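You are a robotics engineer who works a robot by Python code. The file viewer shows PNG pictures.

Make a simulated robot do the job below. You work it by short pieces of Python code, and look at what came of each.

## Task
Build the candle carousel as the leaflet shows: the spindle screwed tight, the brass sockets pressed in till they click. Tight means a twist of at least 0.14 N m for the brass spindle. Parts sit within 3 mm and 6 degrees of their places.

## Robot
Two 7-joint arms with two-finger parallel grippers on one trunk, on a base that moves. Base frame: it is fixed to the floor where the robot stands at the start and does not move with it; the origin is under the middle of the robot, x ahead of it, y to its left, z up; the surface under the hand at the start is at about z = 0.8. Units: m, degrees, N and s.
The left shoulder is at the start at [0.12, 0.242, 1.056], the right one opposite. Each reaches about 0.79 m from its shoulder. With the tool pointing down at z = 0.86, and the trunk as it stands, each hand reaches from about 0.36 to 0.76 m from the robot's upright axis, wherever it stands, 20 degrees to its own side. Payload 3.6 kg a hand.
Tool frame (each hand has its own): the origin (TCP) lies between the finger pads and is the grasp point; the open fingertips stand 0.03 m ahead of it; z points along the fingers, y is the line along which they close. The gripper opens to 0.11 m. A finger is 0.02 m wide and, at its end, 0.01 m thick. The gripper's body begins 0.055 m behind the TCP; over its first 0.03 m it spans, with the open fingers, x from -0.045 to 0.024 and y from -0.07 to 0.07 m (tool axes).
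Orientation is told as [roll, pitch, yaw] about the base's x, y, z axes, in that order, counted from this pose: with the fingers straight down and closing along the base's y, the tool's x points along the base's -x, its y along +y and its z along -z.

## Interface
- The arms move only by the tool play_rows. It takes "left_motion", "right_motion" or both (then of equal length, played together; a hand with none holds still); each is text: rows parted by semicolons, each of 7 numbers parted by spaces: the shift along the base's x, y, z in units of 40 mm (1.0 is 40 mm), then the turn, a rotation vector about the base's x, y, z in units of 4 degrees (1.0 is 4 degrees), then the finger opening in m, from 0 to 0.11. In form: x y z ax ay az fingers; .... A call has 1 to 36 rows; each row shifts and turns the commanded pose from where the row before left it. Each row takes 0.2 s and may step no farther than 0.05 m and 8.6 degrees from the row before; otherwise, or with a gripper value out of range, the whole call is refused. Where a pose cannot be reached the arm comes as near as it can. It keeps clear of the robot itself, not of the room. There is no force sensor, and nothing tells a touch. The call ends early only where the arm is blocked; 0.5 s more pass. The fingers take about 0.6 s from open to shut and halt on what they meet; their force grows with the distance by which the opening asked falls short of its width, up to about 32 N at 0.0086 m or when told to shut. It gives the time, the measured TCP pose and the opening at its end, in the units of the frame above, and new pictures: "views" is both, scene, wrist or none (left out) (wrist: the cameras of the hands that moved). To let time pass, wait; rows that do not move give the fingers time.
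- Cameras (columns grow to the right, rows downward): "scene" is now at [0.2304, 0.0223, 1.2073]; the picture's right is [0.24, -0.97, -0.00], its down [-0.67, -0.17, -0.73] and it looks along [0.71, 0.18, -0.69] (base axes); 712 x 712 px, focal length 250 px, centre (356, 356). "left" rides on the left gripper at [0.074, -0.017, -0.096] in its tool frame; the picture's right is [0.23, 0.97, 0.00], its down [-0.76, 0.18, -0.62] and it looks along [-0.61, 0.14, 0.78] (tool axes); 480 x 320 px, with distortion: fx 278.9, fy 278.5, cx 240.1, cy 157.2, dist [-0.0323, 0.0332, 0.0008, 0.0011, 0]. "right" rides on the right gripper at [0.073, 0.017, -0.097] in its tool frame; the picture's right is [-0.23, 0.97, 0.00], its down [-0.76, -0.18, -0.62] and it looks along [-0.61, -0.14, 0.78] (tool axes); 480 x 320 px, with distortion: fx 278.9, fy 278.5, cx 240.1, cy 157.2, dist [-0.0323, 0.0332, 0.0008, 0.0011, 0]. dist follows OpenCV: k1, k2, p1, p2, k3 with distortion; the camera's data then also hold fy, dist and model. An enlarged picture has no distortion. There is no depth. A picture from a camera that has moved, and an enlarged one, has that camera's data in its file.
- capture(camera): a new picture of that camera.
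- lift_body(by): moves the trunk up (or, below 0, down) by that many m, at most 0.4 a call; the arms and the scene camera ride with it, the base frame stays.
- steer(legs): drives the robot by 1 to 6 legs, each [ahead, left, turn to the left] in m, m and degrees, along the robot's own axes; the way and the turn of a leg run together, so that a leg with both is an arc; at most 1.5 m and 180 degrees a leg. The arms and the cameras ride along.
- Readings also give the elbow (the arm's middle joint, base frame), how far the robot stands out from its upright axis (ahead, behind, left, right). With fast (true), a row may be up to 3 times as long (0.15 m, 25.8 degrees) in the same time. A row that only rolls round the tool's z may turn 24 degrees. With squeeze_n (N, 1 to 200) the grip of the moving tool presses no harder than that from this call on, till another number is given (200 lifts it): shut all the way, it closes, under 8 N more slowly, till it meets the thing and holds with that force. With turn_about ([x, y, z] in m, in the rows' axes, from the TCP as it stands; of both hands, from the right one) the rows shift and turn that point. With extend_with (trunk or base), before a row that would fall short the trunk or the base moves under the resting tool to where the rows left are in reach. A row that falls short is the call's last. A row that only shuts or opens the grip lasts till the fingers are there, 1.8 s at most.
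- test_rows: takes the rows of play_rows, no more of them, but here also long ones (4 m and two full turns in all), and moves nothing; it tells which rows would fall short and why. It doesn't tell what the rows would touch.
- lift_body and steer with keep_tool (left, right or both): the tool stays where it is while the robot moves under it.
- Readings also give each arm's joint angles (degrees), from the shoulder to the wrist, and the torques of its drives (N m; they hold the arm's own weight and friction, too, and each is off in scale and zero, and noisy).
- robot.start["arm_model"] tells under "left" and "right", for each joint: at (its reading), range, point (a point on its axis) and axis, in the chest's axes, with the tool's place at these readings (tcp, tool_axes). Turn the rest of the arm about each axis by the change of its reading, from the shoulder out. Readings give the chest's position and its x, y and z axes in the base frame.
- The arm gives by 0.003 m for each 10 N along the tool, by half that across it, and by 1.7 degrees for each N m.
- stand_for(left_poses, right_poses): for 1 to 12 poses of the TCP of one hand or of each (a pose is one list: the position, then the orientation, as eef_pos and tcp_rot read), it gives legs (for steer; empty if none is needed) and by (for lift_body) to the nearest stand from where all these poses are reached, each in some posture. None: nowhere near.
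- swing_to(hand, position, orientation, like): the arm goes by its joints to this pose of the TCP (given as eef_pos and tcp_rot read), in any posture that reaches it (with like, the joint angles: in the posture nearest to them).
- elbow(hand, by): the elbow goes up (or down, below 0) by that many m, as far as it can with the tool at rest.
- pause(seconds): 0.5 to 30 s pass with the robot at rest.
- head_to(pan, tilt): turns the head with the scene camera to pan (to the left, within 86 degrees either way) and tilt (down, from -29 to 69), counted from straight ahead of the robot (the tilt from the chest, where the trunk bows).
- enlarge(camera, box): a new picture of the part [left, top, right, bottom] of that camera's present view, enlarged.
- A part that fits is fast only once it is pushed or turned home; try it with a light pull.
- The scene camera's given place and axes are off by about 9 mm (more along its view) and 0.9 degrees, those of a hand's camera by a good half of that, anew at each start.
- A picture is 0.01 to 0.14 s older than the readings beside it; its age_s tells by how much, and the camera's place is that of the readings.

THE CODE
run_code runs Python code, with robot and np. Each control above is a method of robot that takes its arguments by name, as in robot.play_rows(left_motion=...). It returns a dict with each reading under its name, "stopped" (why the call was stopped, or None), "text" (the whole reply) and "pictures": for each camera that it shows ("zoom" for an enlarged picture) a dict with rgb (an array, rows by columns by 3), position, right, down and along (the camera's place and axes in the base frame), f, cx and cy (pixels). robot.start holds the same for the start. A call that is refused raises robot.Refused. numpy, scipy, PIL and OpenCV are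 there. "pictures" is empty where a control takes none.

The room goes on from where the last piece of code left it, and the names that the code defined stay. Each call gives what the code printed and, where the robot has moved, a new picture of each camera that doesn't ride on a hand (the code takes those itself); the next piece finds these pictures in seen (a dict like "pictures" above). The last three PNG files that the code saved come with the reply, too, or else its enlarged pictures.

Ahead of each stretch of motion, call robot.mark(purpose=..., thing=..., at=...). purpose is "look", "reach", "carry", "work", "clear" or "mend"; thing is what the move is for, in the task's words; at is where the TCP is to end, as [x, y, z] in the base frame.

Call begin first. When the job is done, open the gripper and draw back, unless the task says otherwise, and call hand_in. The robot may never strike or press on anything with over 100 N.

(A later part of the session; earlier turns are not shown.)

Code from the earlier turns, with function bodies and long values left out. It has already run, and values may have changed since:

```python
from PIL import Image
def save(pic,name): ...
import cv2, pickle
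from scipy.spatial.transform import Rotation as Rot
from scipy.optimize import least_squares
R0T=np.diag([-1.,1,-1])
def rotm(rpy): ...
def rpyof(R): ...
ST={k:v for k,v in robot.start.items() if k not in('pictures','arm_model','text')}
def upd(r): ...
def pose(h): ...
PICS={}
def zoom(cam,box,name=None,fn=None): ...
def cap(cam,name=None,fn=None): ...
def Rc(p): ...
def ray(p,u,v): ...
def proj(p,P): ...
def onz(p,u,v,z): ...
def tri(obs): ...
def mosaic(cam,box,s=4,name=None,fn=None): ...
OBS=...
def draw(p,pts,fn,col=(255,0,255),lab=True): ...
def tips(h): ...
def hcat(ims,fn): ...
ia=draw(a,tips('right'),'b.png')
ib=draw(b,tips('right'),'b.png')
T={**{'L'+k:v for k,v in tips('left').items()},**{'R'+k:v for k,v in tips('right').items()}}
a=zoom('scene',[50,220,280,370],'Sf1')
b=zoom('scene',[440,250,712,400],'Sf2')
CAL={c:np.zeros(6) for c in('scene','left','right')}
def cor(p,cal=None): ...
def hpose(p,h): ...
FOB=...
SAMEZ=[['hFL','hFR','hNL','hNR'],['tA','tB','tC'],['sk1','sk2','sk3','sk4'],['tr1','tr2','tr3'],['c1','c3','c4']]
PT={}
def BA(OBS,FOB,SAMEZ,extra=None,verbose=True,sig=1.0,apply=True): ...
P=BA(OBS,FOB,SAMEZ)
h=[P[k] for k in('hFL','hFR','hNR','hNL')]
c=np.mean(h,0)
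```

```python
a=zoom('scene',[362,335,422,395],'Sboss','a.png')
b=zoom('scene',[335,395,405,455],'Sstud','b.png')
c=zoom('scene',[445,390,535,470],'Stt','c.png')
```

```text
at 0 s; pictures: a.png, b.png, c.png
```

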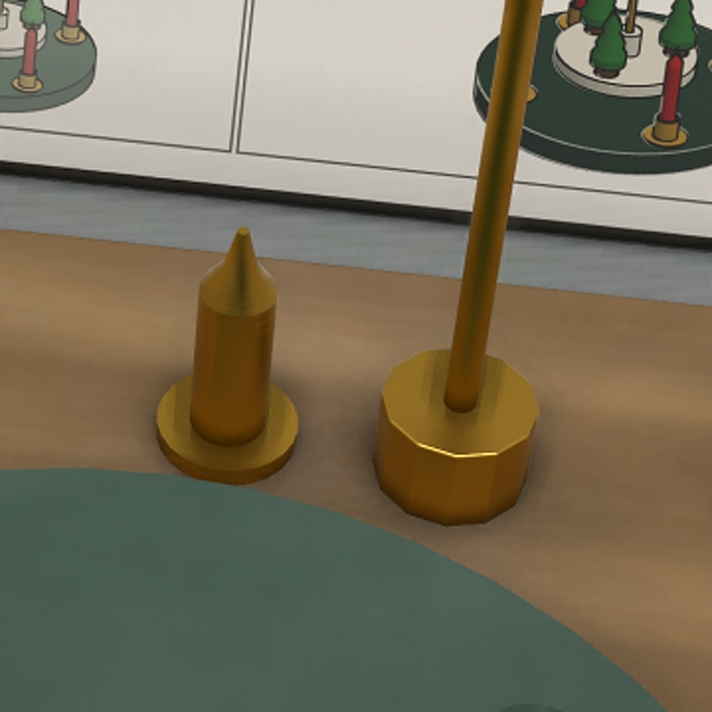

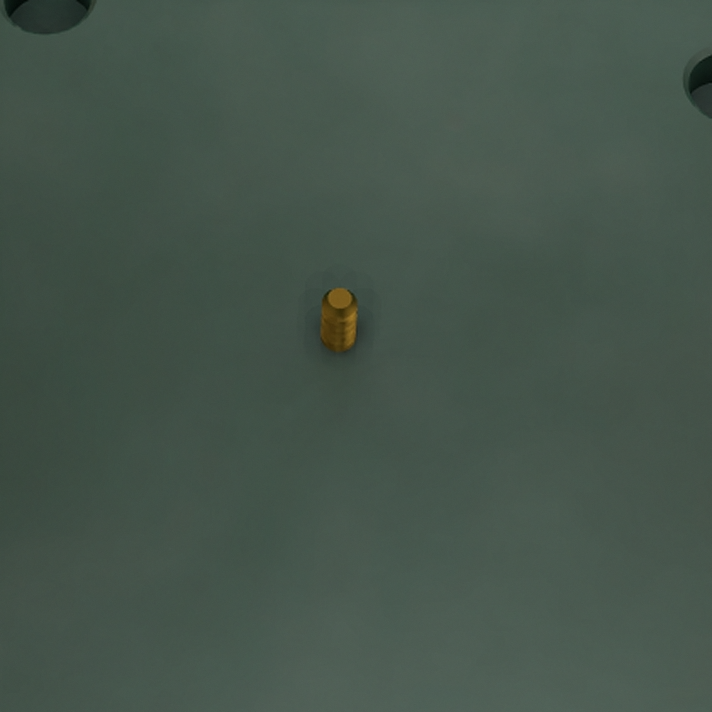

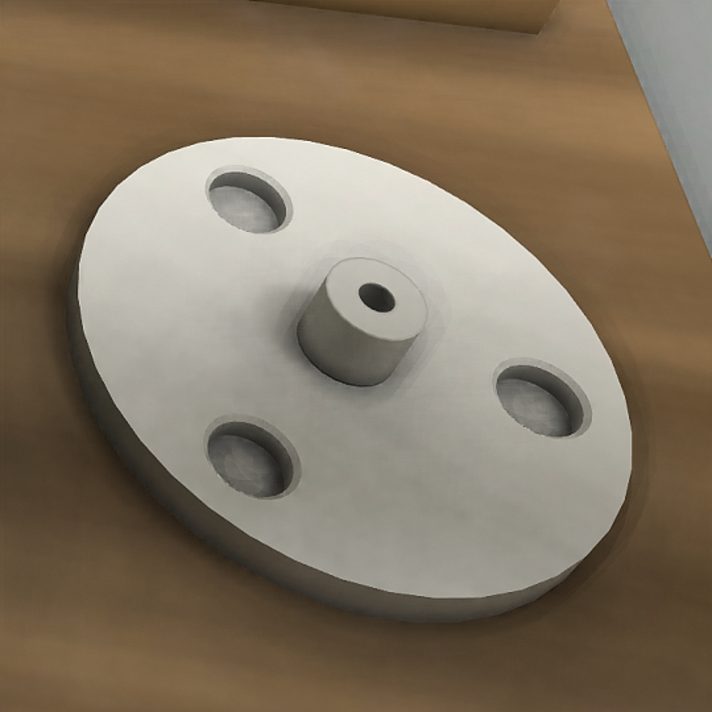

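```python
def C(n): return cor(PICS[n])
def onaxis(p,u,v,xy):
    o,d=ray(p,u,v);t=np.dot(np.array(xy[:2])-o[:2],d[:2])/np.dot(d[:2],d[:2]);X=o+t*d
    return round(X[2],4),round(float(np.cross(np.r_[d[:2]/np.linalg.norm(d[:2]),0],np.r_[X[:2]-xy[:2],0])[2]),4)
def oncyl(p,u,v,xy,r):
    o,d=ray(p,u,v);a=o[:2]-xy[:2];A=d[:2]@d[:2];B=a@d[:2];t=(-B-np.sqrt(B*B-A*(a@a-r*r)))/A;return o+t*d
def circ(pts):
    pts=np.array(pts)[:,:2];A=np.c_[2*pts,np.ones(len(pts))];s=np.linalg.lstsq(A,(pts**2).sum(1),rcond=None)[0]
    return s[:2],np.sqrt(s[2]+s[0]**2+s[1]**2)
p=C('Sboss');zb=PT['boss'][2]
vs=[(382,404),(392,431),(419,449),(458,456),(497,454),(526,440),(539,415),(533,386),(509,361),(441,350),(408,360),(388,378)]
X=[onz(p,u,v,zb) for u,v in vs];c,r=circ(X);print('boss',c,r,[round(np.degrees(np.arctan2(*(x[:2]-c)[::-1]))) for x in X])
print('bottom',oncyl(p,452,524,c,r),'rod',onaxis(p,447,380,c),onaxis(p,480,385,c),onaxis(p,503,10,c),onaxis(p,543,15,c))
print('top',onaxis(C('S0'),791,32,c))
cx=PT['captip'];print('cap',onaxis(p,243,228,cx),onaxis(p,200,297,cx),onaxis(p,278,300,cx),onaxis(p,157,422,cx),onaxis(p,299,428,cx),onaxis(p,228,420,cx),oncyl(p,225,484,cx,0.012),oncyl(p,225,467,cx,0.012))
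p=C('Sstud');s=PT['stud'];print('stud',onaxis(p,340,298,s),onaxis(p,321,335,s),onaxis(p,356,335,s),oncyl(p,339,352,s,0.003))
p=C('Stt');s=PT['tH'];zt=PT['tA'][2]
c,r=circ([onz(p,u,v,zt) for u,v in[(78,280),(260,137),(633,455),(450,598),(200,480),(500,222)]]);print('tt',c,r,oncyl(p,440,623,c,r))
print('hub',circ([onz(p,u,v,s[2]) for u,v in[(326,285),(365,257),(427,310),(385,340)]]),circ([onz(p,u,v,s[2]) for u,v in[(358,293),(373,282),(395,301),(380,312)]]))
print('hole out',circ([onz(p,u,v,zt) for u,v in[(204,445),(240,415),(301,467),(266,499)]]))
p=C('S0');zB=PT['hFL'][2]
c,r=circ([onz(p,u,v,zB) for u,v in[(455,455),(657,284),(861,470),(660,648),(510,590)]]);print('base',c,r,oncyl(p,660,662,c,r))
```

```text
boss [0.6076 0.0361] 0.013709760100570437 [106, 133, 157, -174, -144, -117, -89, -59, -30, 22, 52, 78]
bottom [0.5941 0.034  0.8153] rod (np.float64(0.8371), 0.0029) (np.float64(0.8372), -0.0029) (np.float64(0.9196), 0.0031) (np.float64(0.9197), -0.0031)
top (np.float64(1.0126), 0.0002)
cap (np.float64(0.8645), -0.001) (np.float64(0.8473), 0.0055) (np.float64(0.8483), -0.0081) (np.float64(0.8151), 0.0117) (np.float64(0.8169), -0.0141) (np.float64(0.8168), -0.0012) [0.5962 0.0749 0.8126] [0.5961 0.0752 0.8171]
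stud (np.float64(0.8422), 0.0001) (np.float64(0.8307), 0.003) (np.float64(0.8313), -0.0029) [0.4629 0.0729 0.8305]
tt [ 0.5133 -0.1298] 0.055416735505661695 [ 0.4602 -0.1455  0.8077]
hub (array([ 0.5121, -0.1285]), np.float64(0.010035334963858394)) (array([ 0.5123, -0.1286]), np.float64(0.0036610548289224627))
hole out (array([ 0.48 , -0.107]), np.float64(0.00946443838667748))
base [0.4658 0.0738] 0.11478372592817448 [0.3544 0.046  0.8115]
at 0 s; pictures: none, as the robot has not moved
```

```python
a=zoom('scene',[215,400,295,480],'Str','a.png')
b=zoom('scene',[425,335,530,400],'Scd','b.png')
c=zoom('scene',[510,480,570,540],'Str3','c.png')
```

```text
at 0 s; pictures: a.png, b.png, c.png
```

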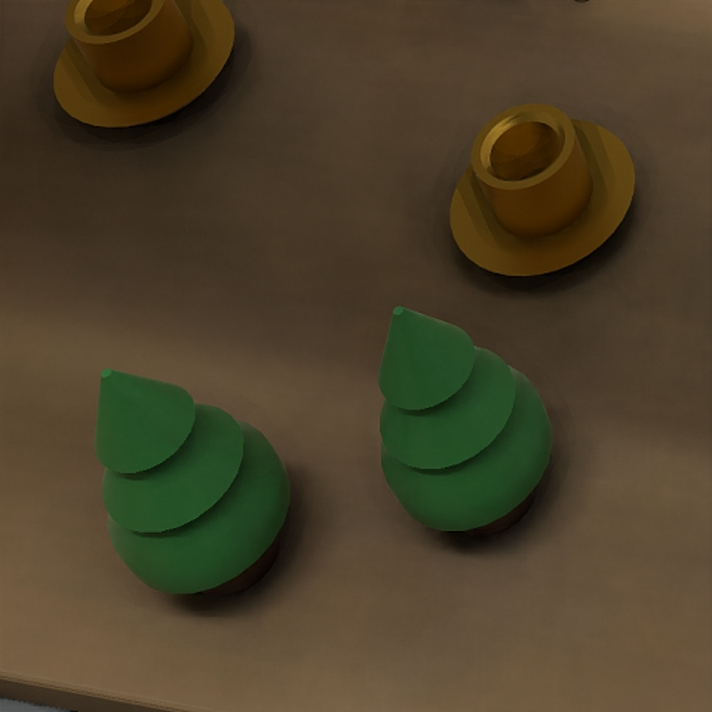

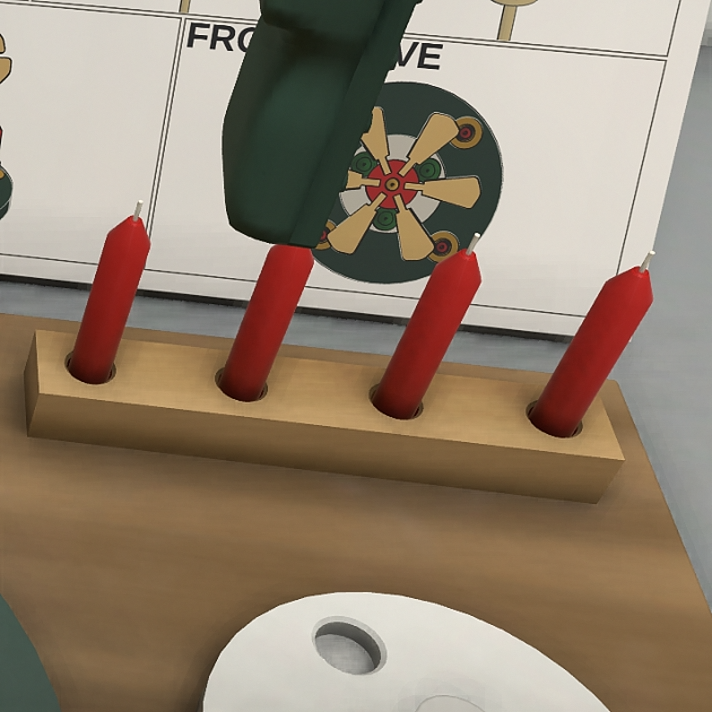

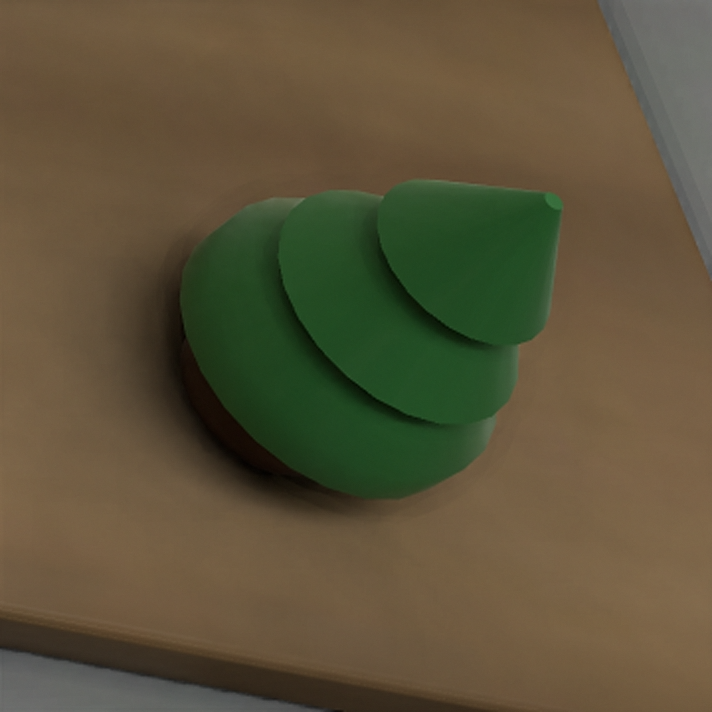

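```python
S=C('S0');sc=cap('scene','Sfull');SF=C('Sfull')
BR=tri([(S,1118,253),(C('R0'),222,571)]);print('BR',BR)
BLt=tri([(S,565,198),(C('L0'),533,535)]);print('BL',BLt)
BR=BR[0];BL=BLt[0]
o,d=ray(SF,346,213);e=BR-BL;t=(BL-o)@e/(d@e);TL=o+t*d;print('TL',TL)
for k,a,b in [('v1 root',(555,266),(498,423)),('v2',(479,260),(594,435)),('v3',(404,252),(688,447)),('v4',(332,243),(781,460)),('v5',(264,234),(871,472))]:
    print(k,tri([(S,*a),(C('L0'),*b)]))
print('hub',onz(S,175,306,0.83),circ([onz(S,u,v,0.83) for u,v in [(128,318),(192,277),(219,298),(160,338)]]))
print('board corners',onz(SF,131,461,.811),onz(SF,585,545,.811),onz(S,1101,256,.811))
print('box',onz(S,522,182,.80),onz(S,393,170,.80))
print(robot.test_rows(right_motion='0 0 0 0 0 -70 0.11')['text'])
print(robot.test_rows(right_motion=';'.join(['0 0 0 0 0 -10 0.11']*9))['text'])
```

```text
BR (array([ 0.6744, -0.2037,  0.842 ]), [1.17, 1.17])
BL (array([0.6798, 0.1991, 0.8016]), [0.18, 0.18])
TL [0.862  0.2221 1.055 ]
v1 root (array([0.5646, 0.1674, 0.8418]), [1.42, 1.42])
v2 (array([0.5598, 0.2205, 0.8407]), [0.19, 0.19])
v3 (array([0.5532, 0.2731, 0.843 ]), [0.6, 0.6])
v4 (array([0.5494, 0.3267, 0.8431]), [1.01, 1.01])
v5 (array([0.5469, 0.3805, 0.8416]), [0.93, 0.93])
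hub [0.4786 0.4082 0.83  ] (array([0.4782, 0.4084]), np.float64(0.027724864355619203))
board corners [0.313  0.4345 0.811 ] [ 0.3733 -0.2324  0.811 ] [ 0.7038 -0.2112  0.811 ]
box [0.6929 0.242  0.8   ] [0.6809 0.3578 0.8   ]
every row is in reach
right hand would fall short: row 9 (row 9: joint 6, 7 at its end (1 is at the shoulder); short by 0.001 m and 30.0 degrees; another posture of the arm reaches the last pose; with extend_with the robot looks for a place from which the rows are in reach)
at 0 s; pictures: scene
```

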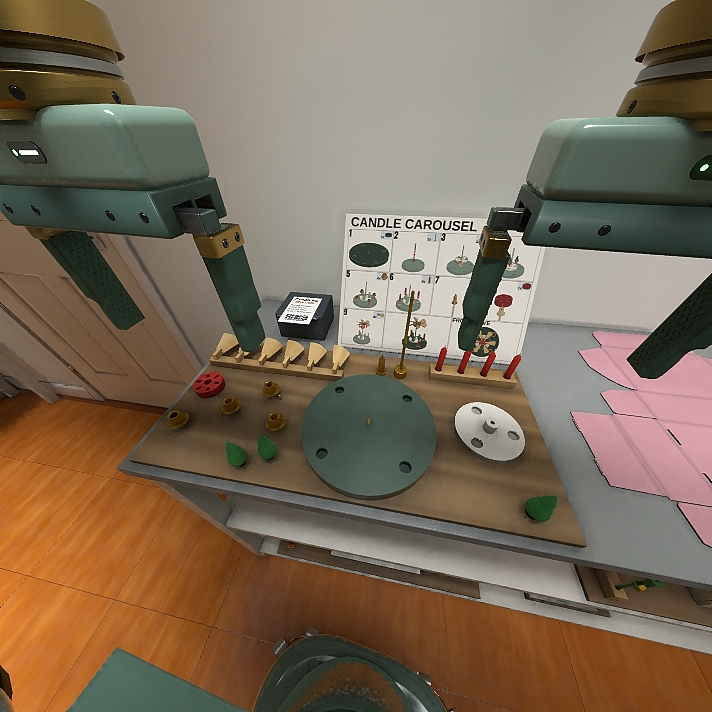

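```python
from scipy.spatial.transform import Slerp
def Rz(a): return Rot.from_euler('z',a,degrees=True).as_matrix()
def ori(yaw=0,tilt=0):
    "yaw about base z; tilt>0 leans the hand's body toward its camera side (fingers point away from it)"
    return Rz(yaw)@Rot.from_euler('y',-tilt,degrees=True).as_matrix()@R0T
CMD={h:dict(p=pose(h)[0],R=pose(h)[1],w=0.11) for h in('left','right')}
def rv(Ra,Rb): return Rot.from_matrix(Rb@Ra.T).as_rotvec()
def plan(h,wps,v=0.035,va=7.5,rnd=0.03,start=None,ease=True,vend=None):
    "wps: list of (pos,R,w); returns list of poses, corners rounded"
    c=start or CMD[h];K=[(np.array(c['p']),c['R'],c['w'])]
    for p_,R_,w_ in wps: K.append((K[-1][0] if p_ is None else np.array(p_,float),K[-1][1] if R_ is None else R_,K[-1][2] if w_ is None else w_))
    L=np.array([max(np.linalg.norm(b[0]-a[0])/v,np.degrees(np.linalg.norm(rv(a[1],b[1])))/va,abs(b[2]-a[2])/0.03,1e-3) for a,b in zip(K,K[1:])])
    def at(i,f):
        a,b=K[i],K[i+1];return (a[0]+f*(b[0]-a[0]),Rot.from_rotvec(f*rv(a[1],b[1])).as_matrix()@a[1],a[2]+f*(b[2]-a[2]))
    def mix(a,b,f): return (a[0]+f*(b[0]-a[0]),Rot.from_rotvec(f*rv(a[1],b[1])).as_matrix()@a[1],a[2]+f*(b[2]-a[2]))
    cs=np.r_[0,np.cumsum(L)];tot=cs[-1]
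    rr=[0]+[min(rnd/v,L[i]/2,L[i+1]/2) for i in range(len(L)-1)]+[0]
    def lin(s):
        i=min(np.searchsorted(cs,s,'right')-1,len(L)-1);return at(i,(s-cs[i])/L[i])
    def ev(s):
        for j in range(1,len(L)):
            if rr[j]>0 and abs(s-cs[j])<rr[j]:
                f=(s-cs[j]+rr[j])/(2*rr[j]);return mix(mix(lin(cs[j]-rr[j]),K[j],f),mix(K[j],lin(cs[j]+rr[j]),f),f)
        return lin(s)
    n=int(np.ceil(tot+(1.5 if ease else 0)-1e-6));n=max(n,1)
    sp=np.ones(n)
    if ease and n>=2:
        sp[0]=0.55;sp[-1]=0.35
        if n>=4: sp[-2]=0.75
    S_=np.cumsum(sp)/sp.sum()*tot
    return [ev(min(s,tot)) for s in S_]
def rows(h,ps,start=None):
    c=start or CMD[h];p,R=c['p'],c['R'];o=[]
    for q,Q,w in ps:
        d=(q-p)/0.04;a=np.degrees(rv(R,Q))/4
        o.append(' '.join(f'{x:.5f}' for x in list(d)+list(a))+f' {min(max(w,0),0.11):.4f}');p,R=q,Q
    return ';'.join(o)
def last(ps): return dict(p=ps[-1][0],R=ps[-1][1],w=ps[-1][2])
def hold(c,n=1,w=None): return [(c['p'],c['R'],c['w'] if w is None else w)]*n
def test(h,ps,start=None): return robot.test_rows(**{h+'_motion':rows(h,ps,start)})['text']
def report(hs=('left','right')):
    for h in hs:
        P_,R_=pose(h);print(h,'t',ST['t'],P_,ST[h+'_tcp_rot'],'w',ST[h+'_width'],'err mm',np.round((P_-CMD[h]['p'])*1000,1),'deg',np.round(np.degrees(rv(CMD[h]['R'],R_)),2),'\n   q',ST[h+'_joint angles'],'tau',ST[h+'_joint torques'])
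def play(left=None,right=None,quiet=False,**kw):
    M={h:list(ps) for h,ps in(('left',left),('right',right)) if ps}
    n=max(len(ps) for ps in M.values())
    for h in M: M[h]+= [M[h][-1]]*(n-len(M[h]))
    for i in range(0,n,36):
        r=robot.play_rows(**{h+'_motion':rows(h,ps[i:i+36]) for h,ps in M.items()},**kw);upd(r)
        for h,ps in M.items(): CMD[h]=last(ps[i:i+36])
        if r['stopped']:
            print('STOPPED',r['stopped'],r['text']);
            for h in M: CMD[h].update(p=pose(h)[0],R=pose(h)[1])
            break
    if not quiet: report(M)
    return r
B=np.array([0.4657,0.0736])
def tcp_for(g,R,d=0.02): return np.array(g,float)-R[:,2]*d
def T1(h,seq): 
    ps=[(np.array(p,float),R,0.05) for p,R in seq];return test(h,ps)
def pol(r,a,z,c=None): c=B if c is None else c;return np.array([c[0]+r*np.cos(np.radians(a)),c[1]+r*np.sin(np.radians(a)),z])
print('spindle',T1('right',[((0.608,0.036,1.065),ori()),((0.608,0.036,1.01),ori()),((0.608,0.036,1.06),ori()),((*B,1.06),ori()),((*B,1.03),ori())]+[((*B,1.03),ori(-a)) for a in range(30,331,30)]))
for yaw in (0,20,40,60,90):
  for tl in(45,):
    R=ori(yaw,tl)
    print('tt',yaw,tl,T1('right',[(tcp_for((0.512,-0.129,0.9),R),R),(tcp_for((0.512,-0.129,0.833),R),R),(tcp_for((0.512,-0.129,1.07),R),R),(tcp_for((*B,1.07),R),R),(tcp_for((*B,0.87),R),R)]))
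for yaw in (0,-20,-40,-70):
    R=ori(yaw,28)
    print('tree L',yaw,T1('left',[(tcp_for((0.379,0.218,0.92),R),R),(tcp_for((0.379,0.218,0.835),R),R),(tcp_for((0.379,0.218,0.93),R),R),(tcp_for(pol(.039,185 if yaw>-30 else 65,0.93),R),R),(tcp_for(pol(.039,185 if yaw>-30 else 65,0.88),R),R)]))
for yaw in (0,20,40,80):
    R=ori(yaw,28)
    print('tree R',yaw,T1('right',[(tcp_for((0.395,-0.175,0.92),R),R),(tcp_for((0.395,-0.175,0.835),R),R),(tcp_for((0.395,-0.175,0.93),R),R),(tcp_for(pol(.039,185 if yaw<30 else -55,0.93),R),R),(tcp_for(pol(.039,185 if yaw<30 else -55,0.88),R),R)]))
```

```text
spindle right hand would fall short: row 1, 3 (row 1: joint 7 at its end (1 is at the shoulder); short by 0.015 m and 0.0 degrees; another posture of the arm reaches the last pose; with extend_with the robot looks for a place from which the rows are in reach)
tt 0 45 every row is in reach
tt 20 45 right hand would fall short: row 2 (row 2: joint 5 at its end (1 is at the shoulder); short by 0.029 m and 0.0 degrees; another posture of the arm reaches the last pose; with extend_with the robot looks for a place from which the rows are in reach)
tt 40 45 every row is in reach
tt 60 45 right hand would fall short: row 1, 3, 4 (row 1: joint 3, 7 at its end (1 is at the shoulder); short by 0.005 m and 2.0 degrees; another posture of the arm reaches the last pose; with extend_with the robot looks for a place from which the rows are in reach)
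tt 90 45 right hand would fall short: row 1, 2, 3, 4, 5 (row 1: joint 7 at its end (1 is at the shoulder); short by 0.111 m and 47.0 degrees; another posture of the arm reaches the last pose; with extend_with the robot looks for a place from which the rows are in reach)
tree L 0 left hand would fall short: row 1, 2, 3, 4 (row 1: joint 4 at its end (1 is at the shoulder); short by 0.079 m and 12.0 degrees; another posture of the arm reaches the last pose; with extend_with the robot looks for a place from which the rows are in reach)
tree L -20 left hand would fall short: row 1, 2, 3, 4 (row 1: joint 4 at its end (1 is at the shoulder); short by 0.079 m and 16.0 degrees; another posture of the arm reaches the last pose; with extend_with the robot looks for a place from which the rows are in reach)
tree L -40 left hand would fall short: row 1, 2, 3, 4 (row 1: joint 4 at its end (1 is at the shoulder); short by 0.075 m and 20.0 degrees; another posture of the arm reaches the last pose; with extend_with the robot looks for a place from which the rows are in reach)
tree L -70 left hand would fall short: row 1, 2, 3, 4, 5 (row 1: joint 7 at its end (1 is at the shoulder); short by 0.086 m and 37.0 degrees; another posture of the arm reaches the last pose; with extend_with the robot looks for a place from which the rows are in reach)
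tree R 0 right hand would fall short: row 1, 2, 3, 4 (row 1: joint 4 at its end (1 is at the shoulder); short by 0.05 m and 7.0 degrees; another posture of the arm reaches the last pose; with extend_with the robot looks for a place from which the rows are in reach)
tree R 20 right hand would fall short: row 1, 2, 3, 4 (row 1: joint 4 at its end (1 is at the shoulder); short by 0.054 m and 9.0 degrees; another posture of the arm reaches the last pose; with extend_with the robot looks for a place from which the rows are in reach)
tree R 40 right hand would fall short: row 1, 2, 3, 4 (row 1: joint 4 at its end (1 is at the shoulder); short by 0.052 m and 12.0 degrees; another posture of the arm reaches the last pose; with extend_with the robot looks for a place from which the rows are in reach)
tree R 80 right hand would fall short: row 1, 2, 3, 4, 5 (row 1: joint 7 at its end (1 is at the shoulder); short by 0.079 m and 33.0 degrees; another posture of the arm reaches the last pose; with extend_with the robot looks for a place from which the rows are in reach)
at 0 s; pictures: scene
```

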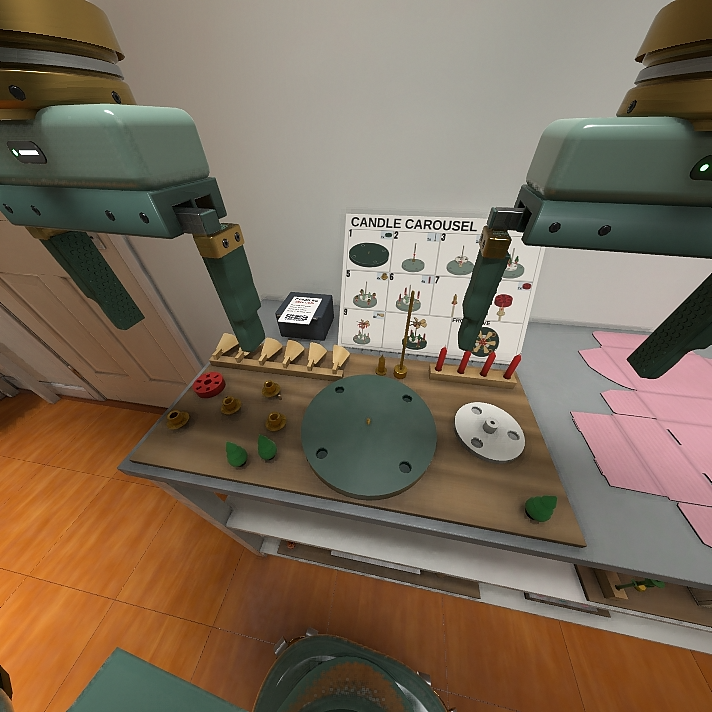

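```python
AM=robot.start['arm_model']
def chest(st=None):
    st=st or ST;return np.array(st['chest position']),np.array(st['chest axes']).T
def rodr(a,t):
    K=np.array([[0,-a[2],a[1]],[a[2],0,-a[0]],[-a[1],a[0],0]]);return np.eye(3)+np.sin(t)*K+(1-np.cos(t))*K@K
MOD={h:dict(at=np.radians(AM[h]['at']),lim=np.radians(AM[h]['range']),pt=np.array(AM[h]['point']),ax=np.array([np.array(a)/np.linalg.norm(a) for a in AM[h]['axis']]),tcp=np.array(AM[h]['tcp']),R=Rot.from_matrix(np.array(AM[h]['tool_axes']).T).as_matrix()) for h in AM}
def fk(h,q,ch=None):
    m=MOD[h];t,R=ch or chest();t=t.copy();R=R.copy();pts=[];axs=[]
    for i in range(7):
        pts.append(R@m['pt'][i]+t);axs.append(R@m['ax'][i])
        Q=rodr(m['ax'][i],q[i]-m['at'][i]);t=t+R@(m['pt'][i]-Q@m['pt'][i]);R=R@Q
    return R@m['tcp']+t,R@m['R'],np.array(pts),np.array(axs)
def qnow(h): return np.radians(ST[h+'_joint angles'])
for h in MOD: a=fk(h,qnow(h));print(a[0]-pose(h)[0],np.degrees(rv(a[1],pose(h)[1])),a[2][3],ST[h+'_elbow'])
def ik(h,P_,R_,q0,ch=None,it=60,k=0.0):
    m=MOD[h];q=q0.copy();lo,hi=m['lim'].T
    for _ in range(it):
        p,R,pts,axs=fk(h,q,ch);e=np.r_[P_-p,0.3*rv(R,R_)]
        J=np.vstack([np.cross(axs,p-pts).T,0.3*axs.T])
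        if np.linalg.norm(e)<1e-4 and k==0: break
        n=np.linalg.norm(e);e=e*min(1,0.06/max(n,1e-9))
        W=np.ones(7)
        for _2 in range(3):
            Jw=J*W;Ji=Jw.T@np.linalg.inv(Jw@Jw.T+1e-5*np.eye(6));dq=W*(Ji@e)
            if k:
                mg=np.radians(30);g=np.maximum(0,lo+mg-q)-np.maximum(0,q-(hi-mg));dq+=k*W*((np.eye(7)-Ji@Jw)@g)
            bad=((q+dq<lo)|(q+dq>hi))&(W>0)
            if not bad.any(): break
            W[bad]=0
        q=np.clip(q+dq,lo,hi)
    p,R,pts,axs=fk(h,q,ch)
    return q,np.linalg.norm(P_-p),np.degrees(np.linalg.norm(rv(R,R_)))
def sim(h,seq,q0=None,ch=None,pr=True):
    q=qnow(h) if q0 is None else q0;p0,R0_=fk(h,q,ch)[:2];worst=0
    for P_,R_ in seq:
        P_=np.array(P_,float);n=int(max(np.linalg.norm(P_-p0)/0.03,np.degrees(np.linalg.norm(rv(R0_,R_)))/8))+1;r=rv(R0_,R_);w=0
        for i in range(1,n+1):
            q,e,a=ik(h,p0+(P_-p0)*i/n,Rot.from_rotvec(r*i/n).as_matrix()@R0_,q,ch,it=6,k=0.3);w=max(w,e*1000,a)
        p0,R0_=P_,R_;worst=max(worst,w)
        if pr: print('  ',P_,np.round(rpyof(R_)),'q',np.round(np.degrees(q)),'err',round(w,1),'elbow',fk(h,q,ch)[2][3].round(2))
    return q,worst
for yaw in(0,-20):
    q,_=sim('right',[((0.608,0.036,1.065),ori(yaw)),((0.608,0.036,1.01),ori(yaw)),((*B,1.06),ori(yaw)),((*B,1.03),ori(yaw))])
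for yaw in(0,15,30):
    R=ori(yaw,45);print(yaw)
    sim('right',[(tcp_for((0.512,-0.129,0.9),R),R),(tcp_for((0.512,-0.129,0.833),R),R),(tcp_for((0.512,-0.129,1.07),R),R),(tcp_for((*B,1.07),R),R),(tcp_for((*B,0.87),R),R)])
```

```text
[ 0.0002 -0.0011  0.0005] [-0.0007  0.1006 -0.0651] [0.2988 0.4634 1.1858] [0.2988, 0.4628, 1.1866]
[-0.0013 -0.0021  0.0002] [ 0.0709 -0.1126  0.0617] [ 0.3492 -0.3545  1.2391] [0.3481, -0.3523, 1.2407]
   [0.608 0.036 1.065] [0. 0. 0.] q [ 135.   -8. -105.   44.  -98.  119. -169.] err 11.5 elbow [ 0.39 -0.17  1.19]
   [0.608 0.036 1.01 ] [0. 0. 0.] q [ 134.  -11. -119.   43.  -81.  108. -168.] err 10.1 elbow [ 0.39 -0.16  1.18]
   [0.4657 0.0736 1.06  ] [0. 0. 0.] q [ 142.   -2.  -98.   77.  -89.  110. -139.] err 0.0 elbow [ 0.38 -0.2   1.23]
   [0.4657 0.0736 1.03  ] [0. 0. 0.] q [ 138.   -2.  -98.   80.  -91.  106. -134.] err 0.0 elbow [ 0.39 -0.21  1.22]
   [0.608 0.036 1.065] [  0.   0. -20.] q [ 133.  -15. -107.   29. -103.  127. -162.] err 0.0 elbow [ 0.39 -0.14  1.18]
   [0.608 0.036 1.01 ] [  0.   0. -20.] q [ 128.   -9. -103.   43. -103.  117. -149.] err 0.0 elbow [ 0.41 -0.17  1.16]
   [0.4657 0.0736 1.06  ] [  0.   0. -20.] q [ 135.   -2.  -89.   77. -102.  119. -120.] err 0.0 elbow [ 0.39 -0.2   1.21]
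   [0.4657 0.0736 1.03  ] [  0.   0. -20.] q [ 131.   -1.  -90.   80. -103.  115. -116.] err 0.0 elbow [ 0.4  -0.21  1.19]
0
   [ 0.4979 -0.129   0.9141] [  0. -45.   0.] q [ 135.   32. -121.  138. -156.   91.  -92.] err 0.0 elbow [ 0.37 -0.39  1.18]
   [ 0.4979 -0.129   0.8471] [  0. -45.   0.] q [ 140.   16. -142.  136. -164.   77.  -63.] err 0.0 elbow [ 0.39 -0.31  1.21]
   [ 0.4979 -0.129   1.0841] [  0. -45.   0.] q [ 147.   39.  -97.  129. -131.  102. -121.] err 0.0 elbow [ 0.32 -0.42  1.22]
   [0.4516 0.0736 1.0841] [  0. -45.   0.] q [ 143.   -1.  -88.  106. -136.  116. -112.] err 0.0 elbow [ 0.37 -0.21  1.24]
   [0.4516 0.0736 0.8841] [  0. -45.   0.] q [ 133.  -12. -114.  114. -144.   96.  -77.] err 0.0 elbow [ 0.39 -0.15  1.18]
15
   [ 0.4983 -0.1327  0.9141] [  0. -45.  15.] q [ 128.   45. -114.  140. -158.   82. -110.] err 0.0 elbow [ 0.35 -0.44  1.13]
   [ 0.4983 -0.1327  0.8471] [  0. -45.  15.] q [ 136.   34. -133.  139. -163.   72.  -90.] err 24.6 elbow [ 0.37 -0.4   1.17]
   [ 0.4983 -0.1327  1.0841] [  0. -45.  15.] q [ 145.   47.  -96.  130. -124.   88. -132.] err 2.3 elbow [ 0.31 -0.45  1.2 ]
   [0.452  0.0699 1.0841] [  0. -45.  15.] q [ 141.    6.  -87.  113. -132.  103. -117.] err 0.0 elbow [ 0.38 -0.25  1.24]
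   [0.452  0.0699 0.8841] [  0. -45.  15.] q [ 135.   -6. -117.  121. -148.   83.  -78.] err 0.0 elbow [ 0.4  -0.18  1.19]
30
   [ 0.4998 -0.1361  0.9141] [  0. -45.  30.] q [ 117.   55. -103.  139. -150.   69. -132.] err 0.0 elbow [ 0.32 -0.48  1.09]
   [ 0.4998 -0.1361  0.8471] [  0. -45.  30.] q [ 104.   55. -104.  137. -164.   67. -129.] err 0.6 elbow [ 0.32 -0.48  1.04]
   [ 0.4998 -0.1361  1.0841] [  0. -45.  30.] q [ 141.   53.  -93.  129. -115.   78. -149.] err 0.0 elbow [ 0.29 -0.48  1.17]
   [0.4535 0.0665 1.0841] [  0. -45.  30.] q [ 141.   13.  -88.  117. -126.   87. -124.] err 0.0 elbow [ 0.38 -0.29  1.23]
   [0.4535 0.0665 0.8841] [  0. -45.  30.] q [ 133.    2. -118.  126. -154.   72.  -86.] err 0.0 elbow [ 0.41 -0.23  1.19]
at 0 s; pictures: none, as the robot has not moved
```

```python
def margin(h,q): lo,hi=MOD[h]['lim'].T;return np.degrees(np.minimum(q-lo,hi-q))
def scan(h,g,tilt,yaws,d=0.02,q0=None):
    out=[]
    q=qnow(h) if q0 is None else q0
    for yaw in yaws:
        R=ori(yaw,tilt);best=None
        for dq7 in (0,):
            qq=q.copy();qq[6]=np.radians(((np.degrees(q[6])+(yaw if h=='left' else -yaw))+180)%360-180);qq[6]=np.clip(qq[6],-2.9,2.9)
            r=ik(h,tcp_for(g,R,d),R,qq,it=40,k=0.3)
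        m=margin(h,r[0]);out.append(f"{yaw}:"+(f"{m.min():.0f}(j{m.argmin()+1},{np.degrees(r[0][6]):.0f})" if r[1]<0.002 and r[2]<1 else 'X'))
    return ' '.join(out)
Y=list(range(-180,180,20))
for nm,h,g in [('tr1','left',(0.379,0.218,0.835)),('tr1 up','left',(0.379,0.218,0.92)),('tr2','left',(0.357,0.258,0.835)),('tr2 up','left',(0.357,0.258,0.92)),('tr3','right',(0.395,-0.175,0.835)),('tr3 up','right',(0.395,-0.175,0.92)),('B L','left',(*B,0.885)),('B R','right',(*B,0.885))]:
    print(nm,scan(h,g,22,Y))
```

```text
tr1 -180:21(j4,30) -160:20(j4,49) -140:17(j4,69) -120:13(j4,91) -100:8(j4,114) -80:2(j4,139) -60:X -40:X -20:X 0:X 20:X 40:X 60:X 80:5(j4,-44) 100:10(j4,-33) 120:15(j4,-19) 140:19(j4,-3) 160:21(j4,13)
tr1 up -180:22(j4,26) -160:21(j4,46) -140:18(j4,67) -120:14(j4,89) -100:9(j4,112) -80:3(j4,136) -60:X -40:X -20:X 0:X 20:X 40:X 60:0(j4,-71) 80:6(j4,-56) 100:11(j4,-41) 120:16(j4,-25) 140:20(j4,-10) 160:22(j4,7)
tr2 -180:16(j4,26) -160:16(j4,44) -140:14(j4,63) -120:10(j4,83) -100:6(j4,105) -80:0(j4,130) -60:X -40:X -20:X 0:X 20:X 40:X 60:X 80:X 100:3(j4,-35) 120:8(j4,-22) 140:12(j4,-7) 160:15(j4,9)
tr2 up -180:17(j4,21) -160:17(j4,40) -140:15(j4,60) -120:11(j4,81) -100:7(j4,103) -80:1(j4,126) -60:X -40:X -20:X 0:X 20:X 40:X 60:X 80:X 100:5(j4,-43) 120:9(j4,-28) 140:13(j4,-13) 160:16(j4,3)
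tr3 -180:26(j4,38) -160:27(j4,21) -140:25(j4,5) -120:22(j4,-9) -100:18(j4,-23) -80:12(j4,-35) -60:7(j4,-49) -40:1(j4,-62) -20:X 0:X 20:X 40:X 60:X 80:4(j4,149) 100:10(j4,124) 120:16(j4,100) 140:21(j4,77) 160:24(j4,57)
tr3 up -180:27(j4,33) -160:27(j4,15) -140:26(j4,-2) -120:23(j4,-18) -100:19(j4,-32) -80:13(j4,-46) -60:8(j4,-59) -40:2(j4,-74) -20:X 0:X 20:X 40:X 60:0(j4,150) 80:5(j4,147) 100:11(j4,122) 120:17(j4,98) 140:21(j4,75) 160:25(j4,54)
B L -180:42(j6,30) -160:47(j4,52) -140:42(j4,76) -120:35(j4,101) -100:29(j4,126) -80:22(j4,147) -60:13(j7,159) -40:X -20:14(j4,-131) 0:16(j4,-110) 20:20(j4,-94) 40:26(j4,-81) 60:32(j5,-68) 80:36(j2,-55) 100:35(j2,-41) 120:35(j6,-26) 140:36(j6,-10) 160:38(j6,9)
B R -180:19(j2,34) -160:13(j2,10) -140:9(j2,-12) -120:7(j2,-31) -100:6(j2,-46) -80:7(j2,-58) -60:10(j2,-69) -40:13(j2,-79) -20:17(j2,-91) 0:22(j2,-104) 20:27(j2,-119) 40:32(j2,-139) 60:X 80:18(j7,154) 100:31(j7,141) 120:34(j2,113) 140:30(j2,86) 160:24(j2,60)
at 0 s; pictures: none, as the robot has not moved
```

```python
pr=plan('right',[((0.606,0.036,1.085),ori(-28),0.045),((0.608,0.036,1.058),ori(-28),0.04)])
Rl=ori(255,22)
pl=plan('left',[((0.39,0.29,1.07),ori(85,0),0.09),((0.39,0.30,1.01),ori(170,10),0.08),(tcp_for((0.362,0.262,0.93),Rl),Rl,0.07)],va=8.2)
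print(len(pr),len(pl))
print(test('right',pr));print(test('left',pl))
q,_=sim('right',[(p[0],p[1]) for p in pr[-1:]]);q,_=sim('left',[(p[0],p[1]) for p in pl[4::5]+pl[-1:]])
```

```text
9 33
every row is in reach
every row is in reach
   [0.608 0.036 1.058] [  0.   0. -28.] q [ 132.  -13. -104.   32. -105.  126. -152.] err 0.0 elbow [ 0.39 -0.14  1.18]
   [0.3707 0.2427 1.0951] [-0.  0. 37.] q [ 144.   58.  -85.  123. -105.  140. -124.] err 0.0 elbow [0.27 0.49 1.17]
   [0.3869 0.2825 1.074 ] [-0.  0. 77.] q [ 144.   65.  -90.  122. -111.  141.  -93.] err 0.0 elbow [0.25 0.51 1.15]
   [0.39   0.2938 1.047 ] [  2.  -4. 117.] q [ 143.   66.  -95.  123. -113.  140.  -55.] err 0.0 elbow [0.25 0.51 1.15]
   [0.39   0.2986 1.0186] [  1.  -9. 158.] q [ 141.   66. -100.  123. -112.  137.  -15.] err 0.0 elbow [0.25 0.51 1.14]
   [0.3814 0.2899 0.9897] [   2.  -14. -163.] q [ 132.   71.  -95.  125. -104.  129.   30.] err 0.0 elbow [0.24 0.53 1.11]
   [0.3691 0.2753 0.9607] [   2.  -20. -122.] q [124.  79. -91. 131. -95. 111.  76.] err 0.0 elbow [0.21 0.54 1.08]
   [0.3639 0.2692 0.9485] [   0.  -22. -105.] q [122.  83. -90. 134. -93. 103.  96.] err 0.0 elbow [0.19 0.55 1.07]
at 0 s; pictures: scene
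```

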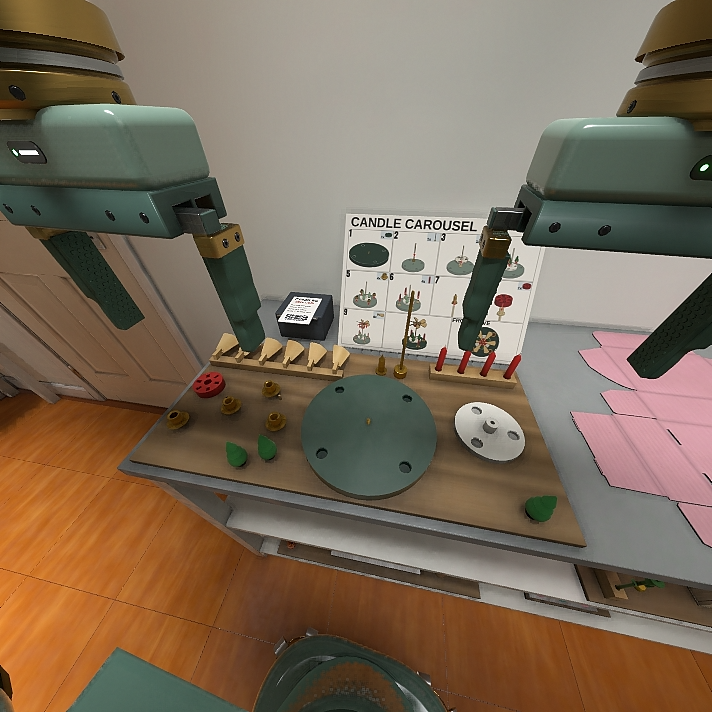

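```python
robot.mark(purpose='reach',thing='brass spindle',at=[0.608,0.036,1.058])
r=play(left=pl,right=pr)
print(ST['chest position'],ST['robot x, y, heading'])
cap('left','L1raw','a.png');cap('right','R1raw','b.png');
```

```text
left t 8.1 [0.3638 0.2692 0.9498] [0.0, -22.2, -105.2] w 0.0702 err mm [-0.1 -0.   1.3] deg [-0.19  0.05 -0.2 ] 
   q [82.7, 80.2, -50.0, 134.2, -99.3, 110.1, 95.2] tau [7.84, 4.43, 5.35, -0.81, 0.2, -0.14, -0.05]
right t 8.1 [0.6081 0.0367 1.0589] [0.0, -0.1, -28.0] w 0.04 err mm [0.1 0.7 0.9] deg [-0.05 -0.09 -0.  ] 
   q [132.4, -13.0, -107.0, 32.6, -100.7, 124.2, -150.8] tau [15.11, 3.49, 3.25, -3.21, -0.11, 0.1, 0.04]
[0.0991, -0.0, 1.0649] [-0.004, -0.0007, -0.1]
at 8 s; pictures: scene, a.png, b.png
```

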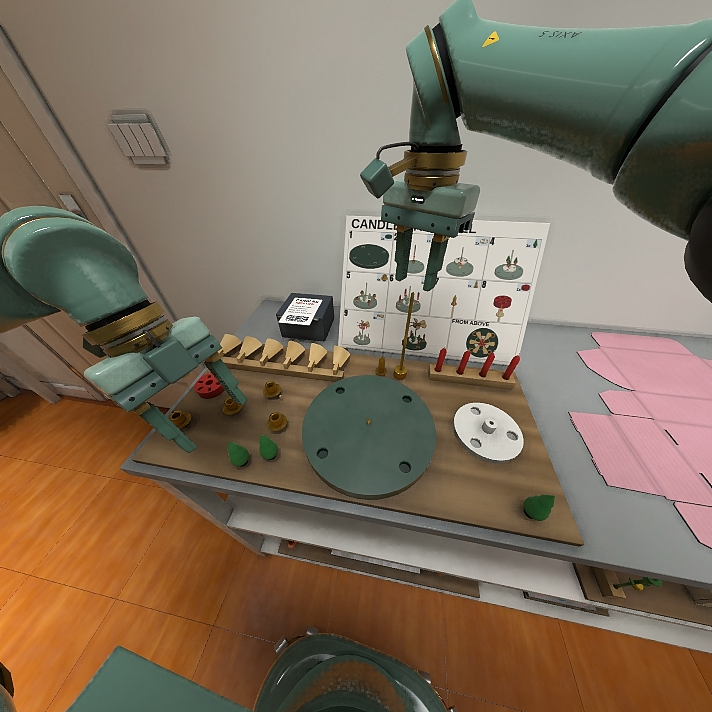

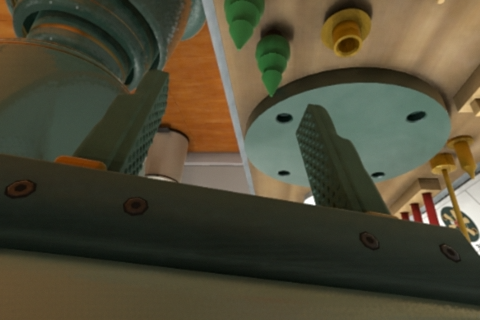

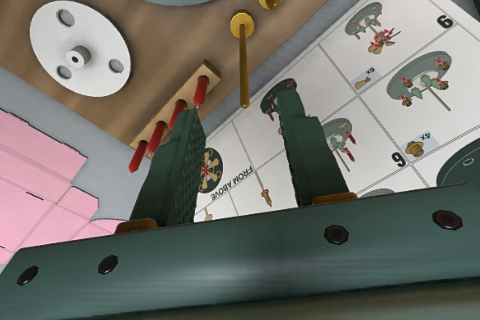

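```python
zoom('scene',[435,228,550,365],None,'a.png')
a=mosaic('left',[200,0,480,230],3,'L1','b.png')
b=mosaic('right',[20,0,340,200],3,'R1','c.png')
```

```text
at 8 s; pictures: a.png, b.png, c.png
```

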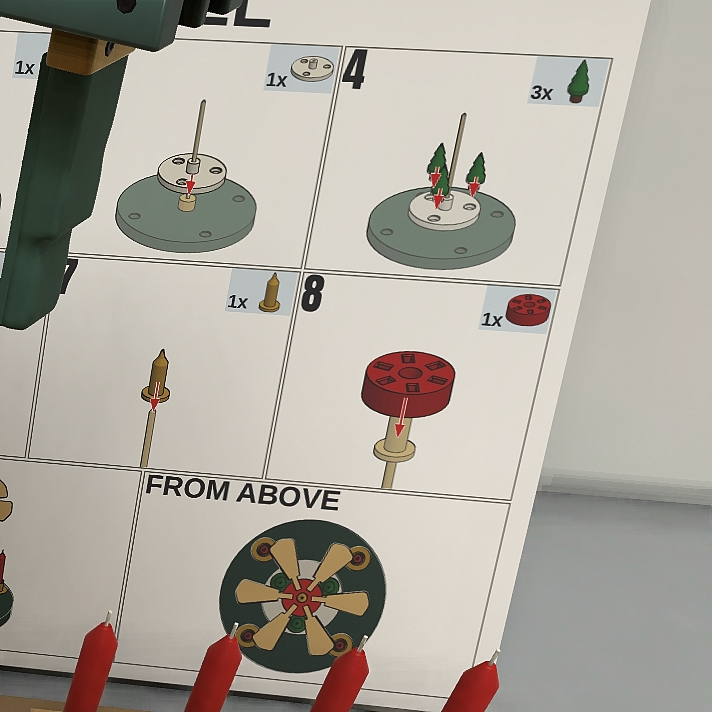

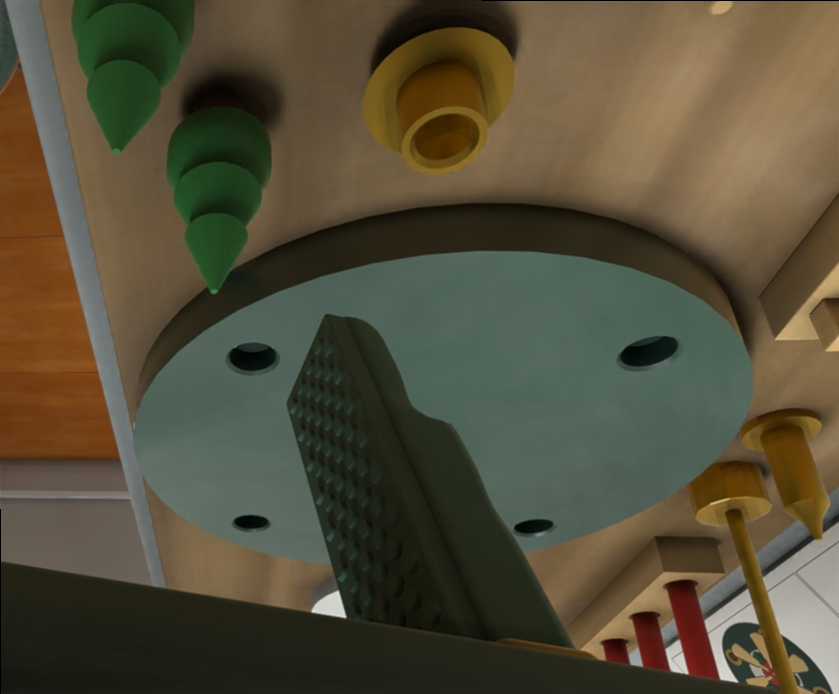

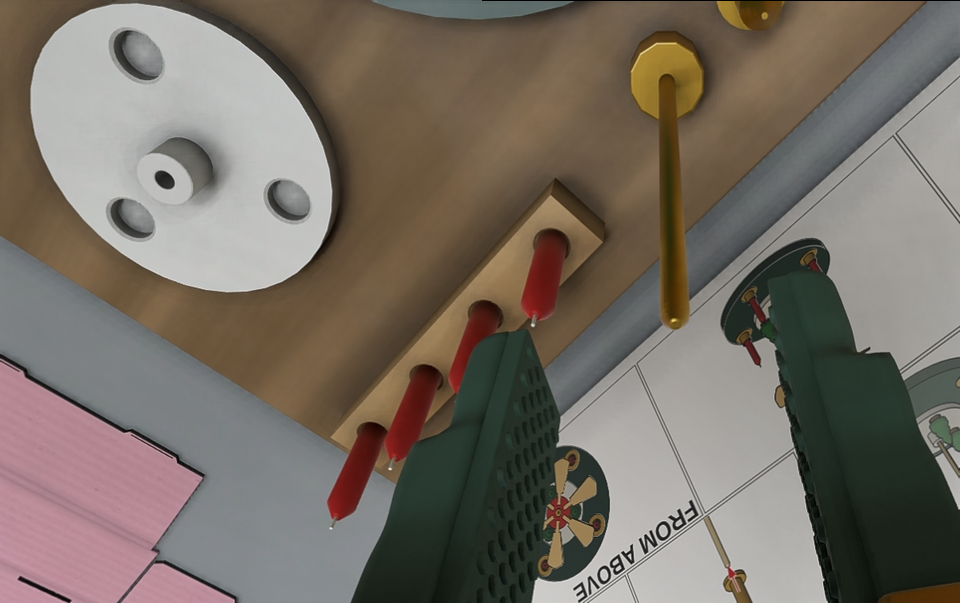

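```python
c=mosaic('scene',[150,270,580,530],3,'S1','a.png')
zoom('scene',[350,130,490,310],'Sg1','b.png')
zoom('scene',[70,290,260,470],'Sg2','c.png')
```

```text
at 8 s; pictures: a.png, b.png, c.png
```

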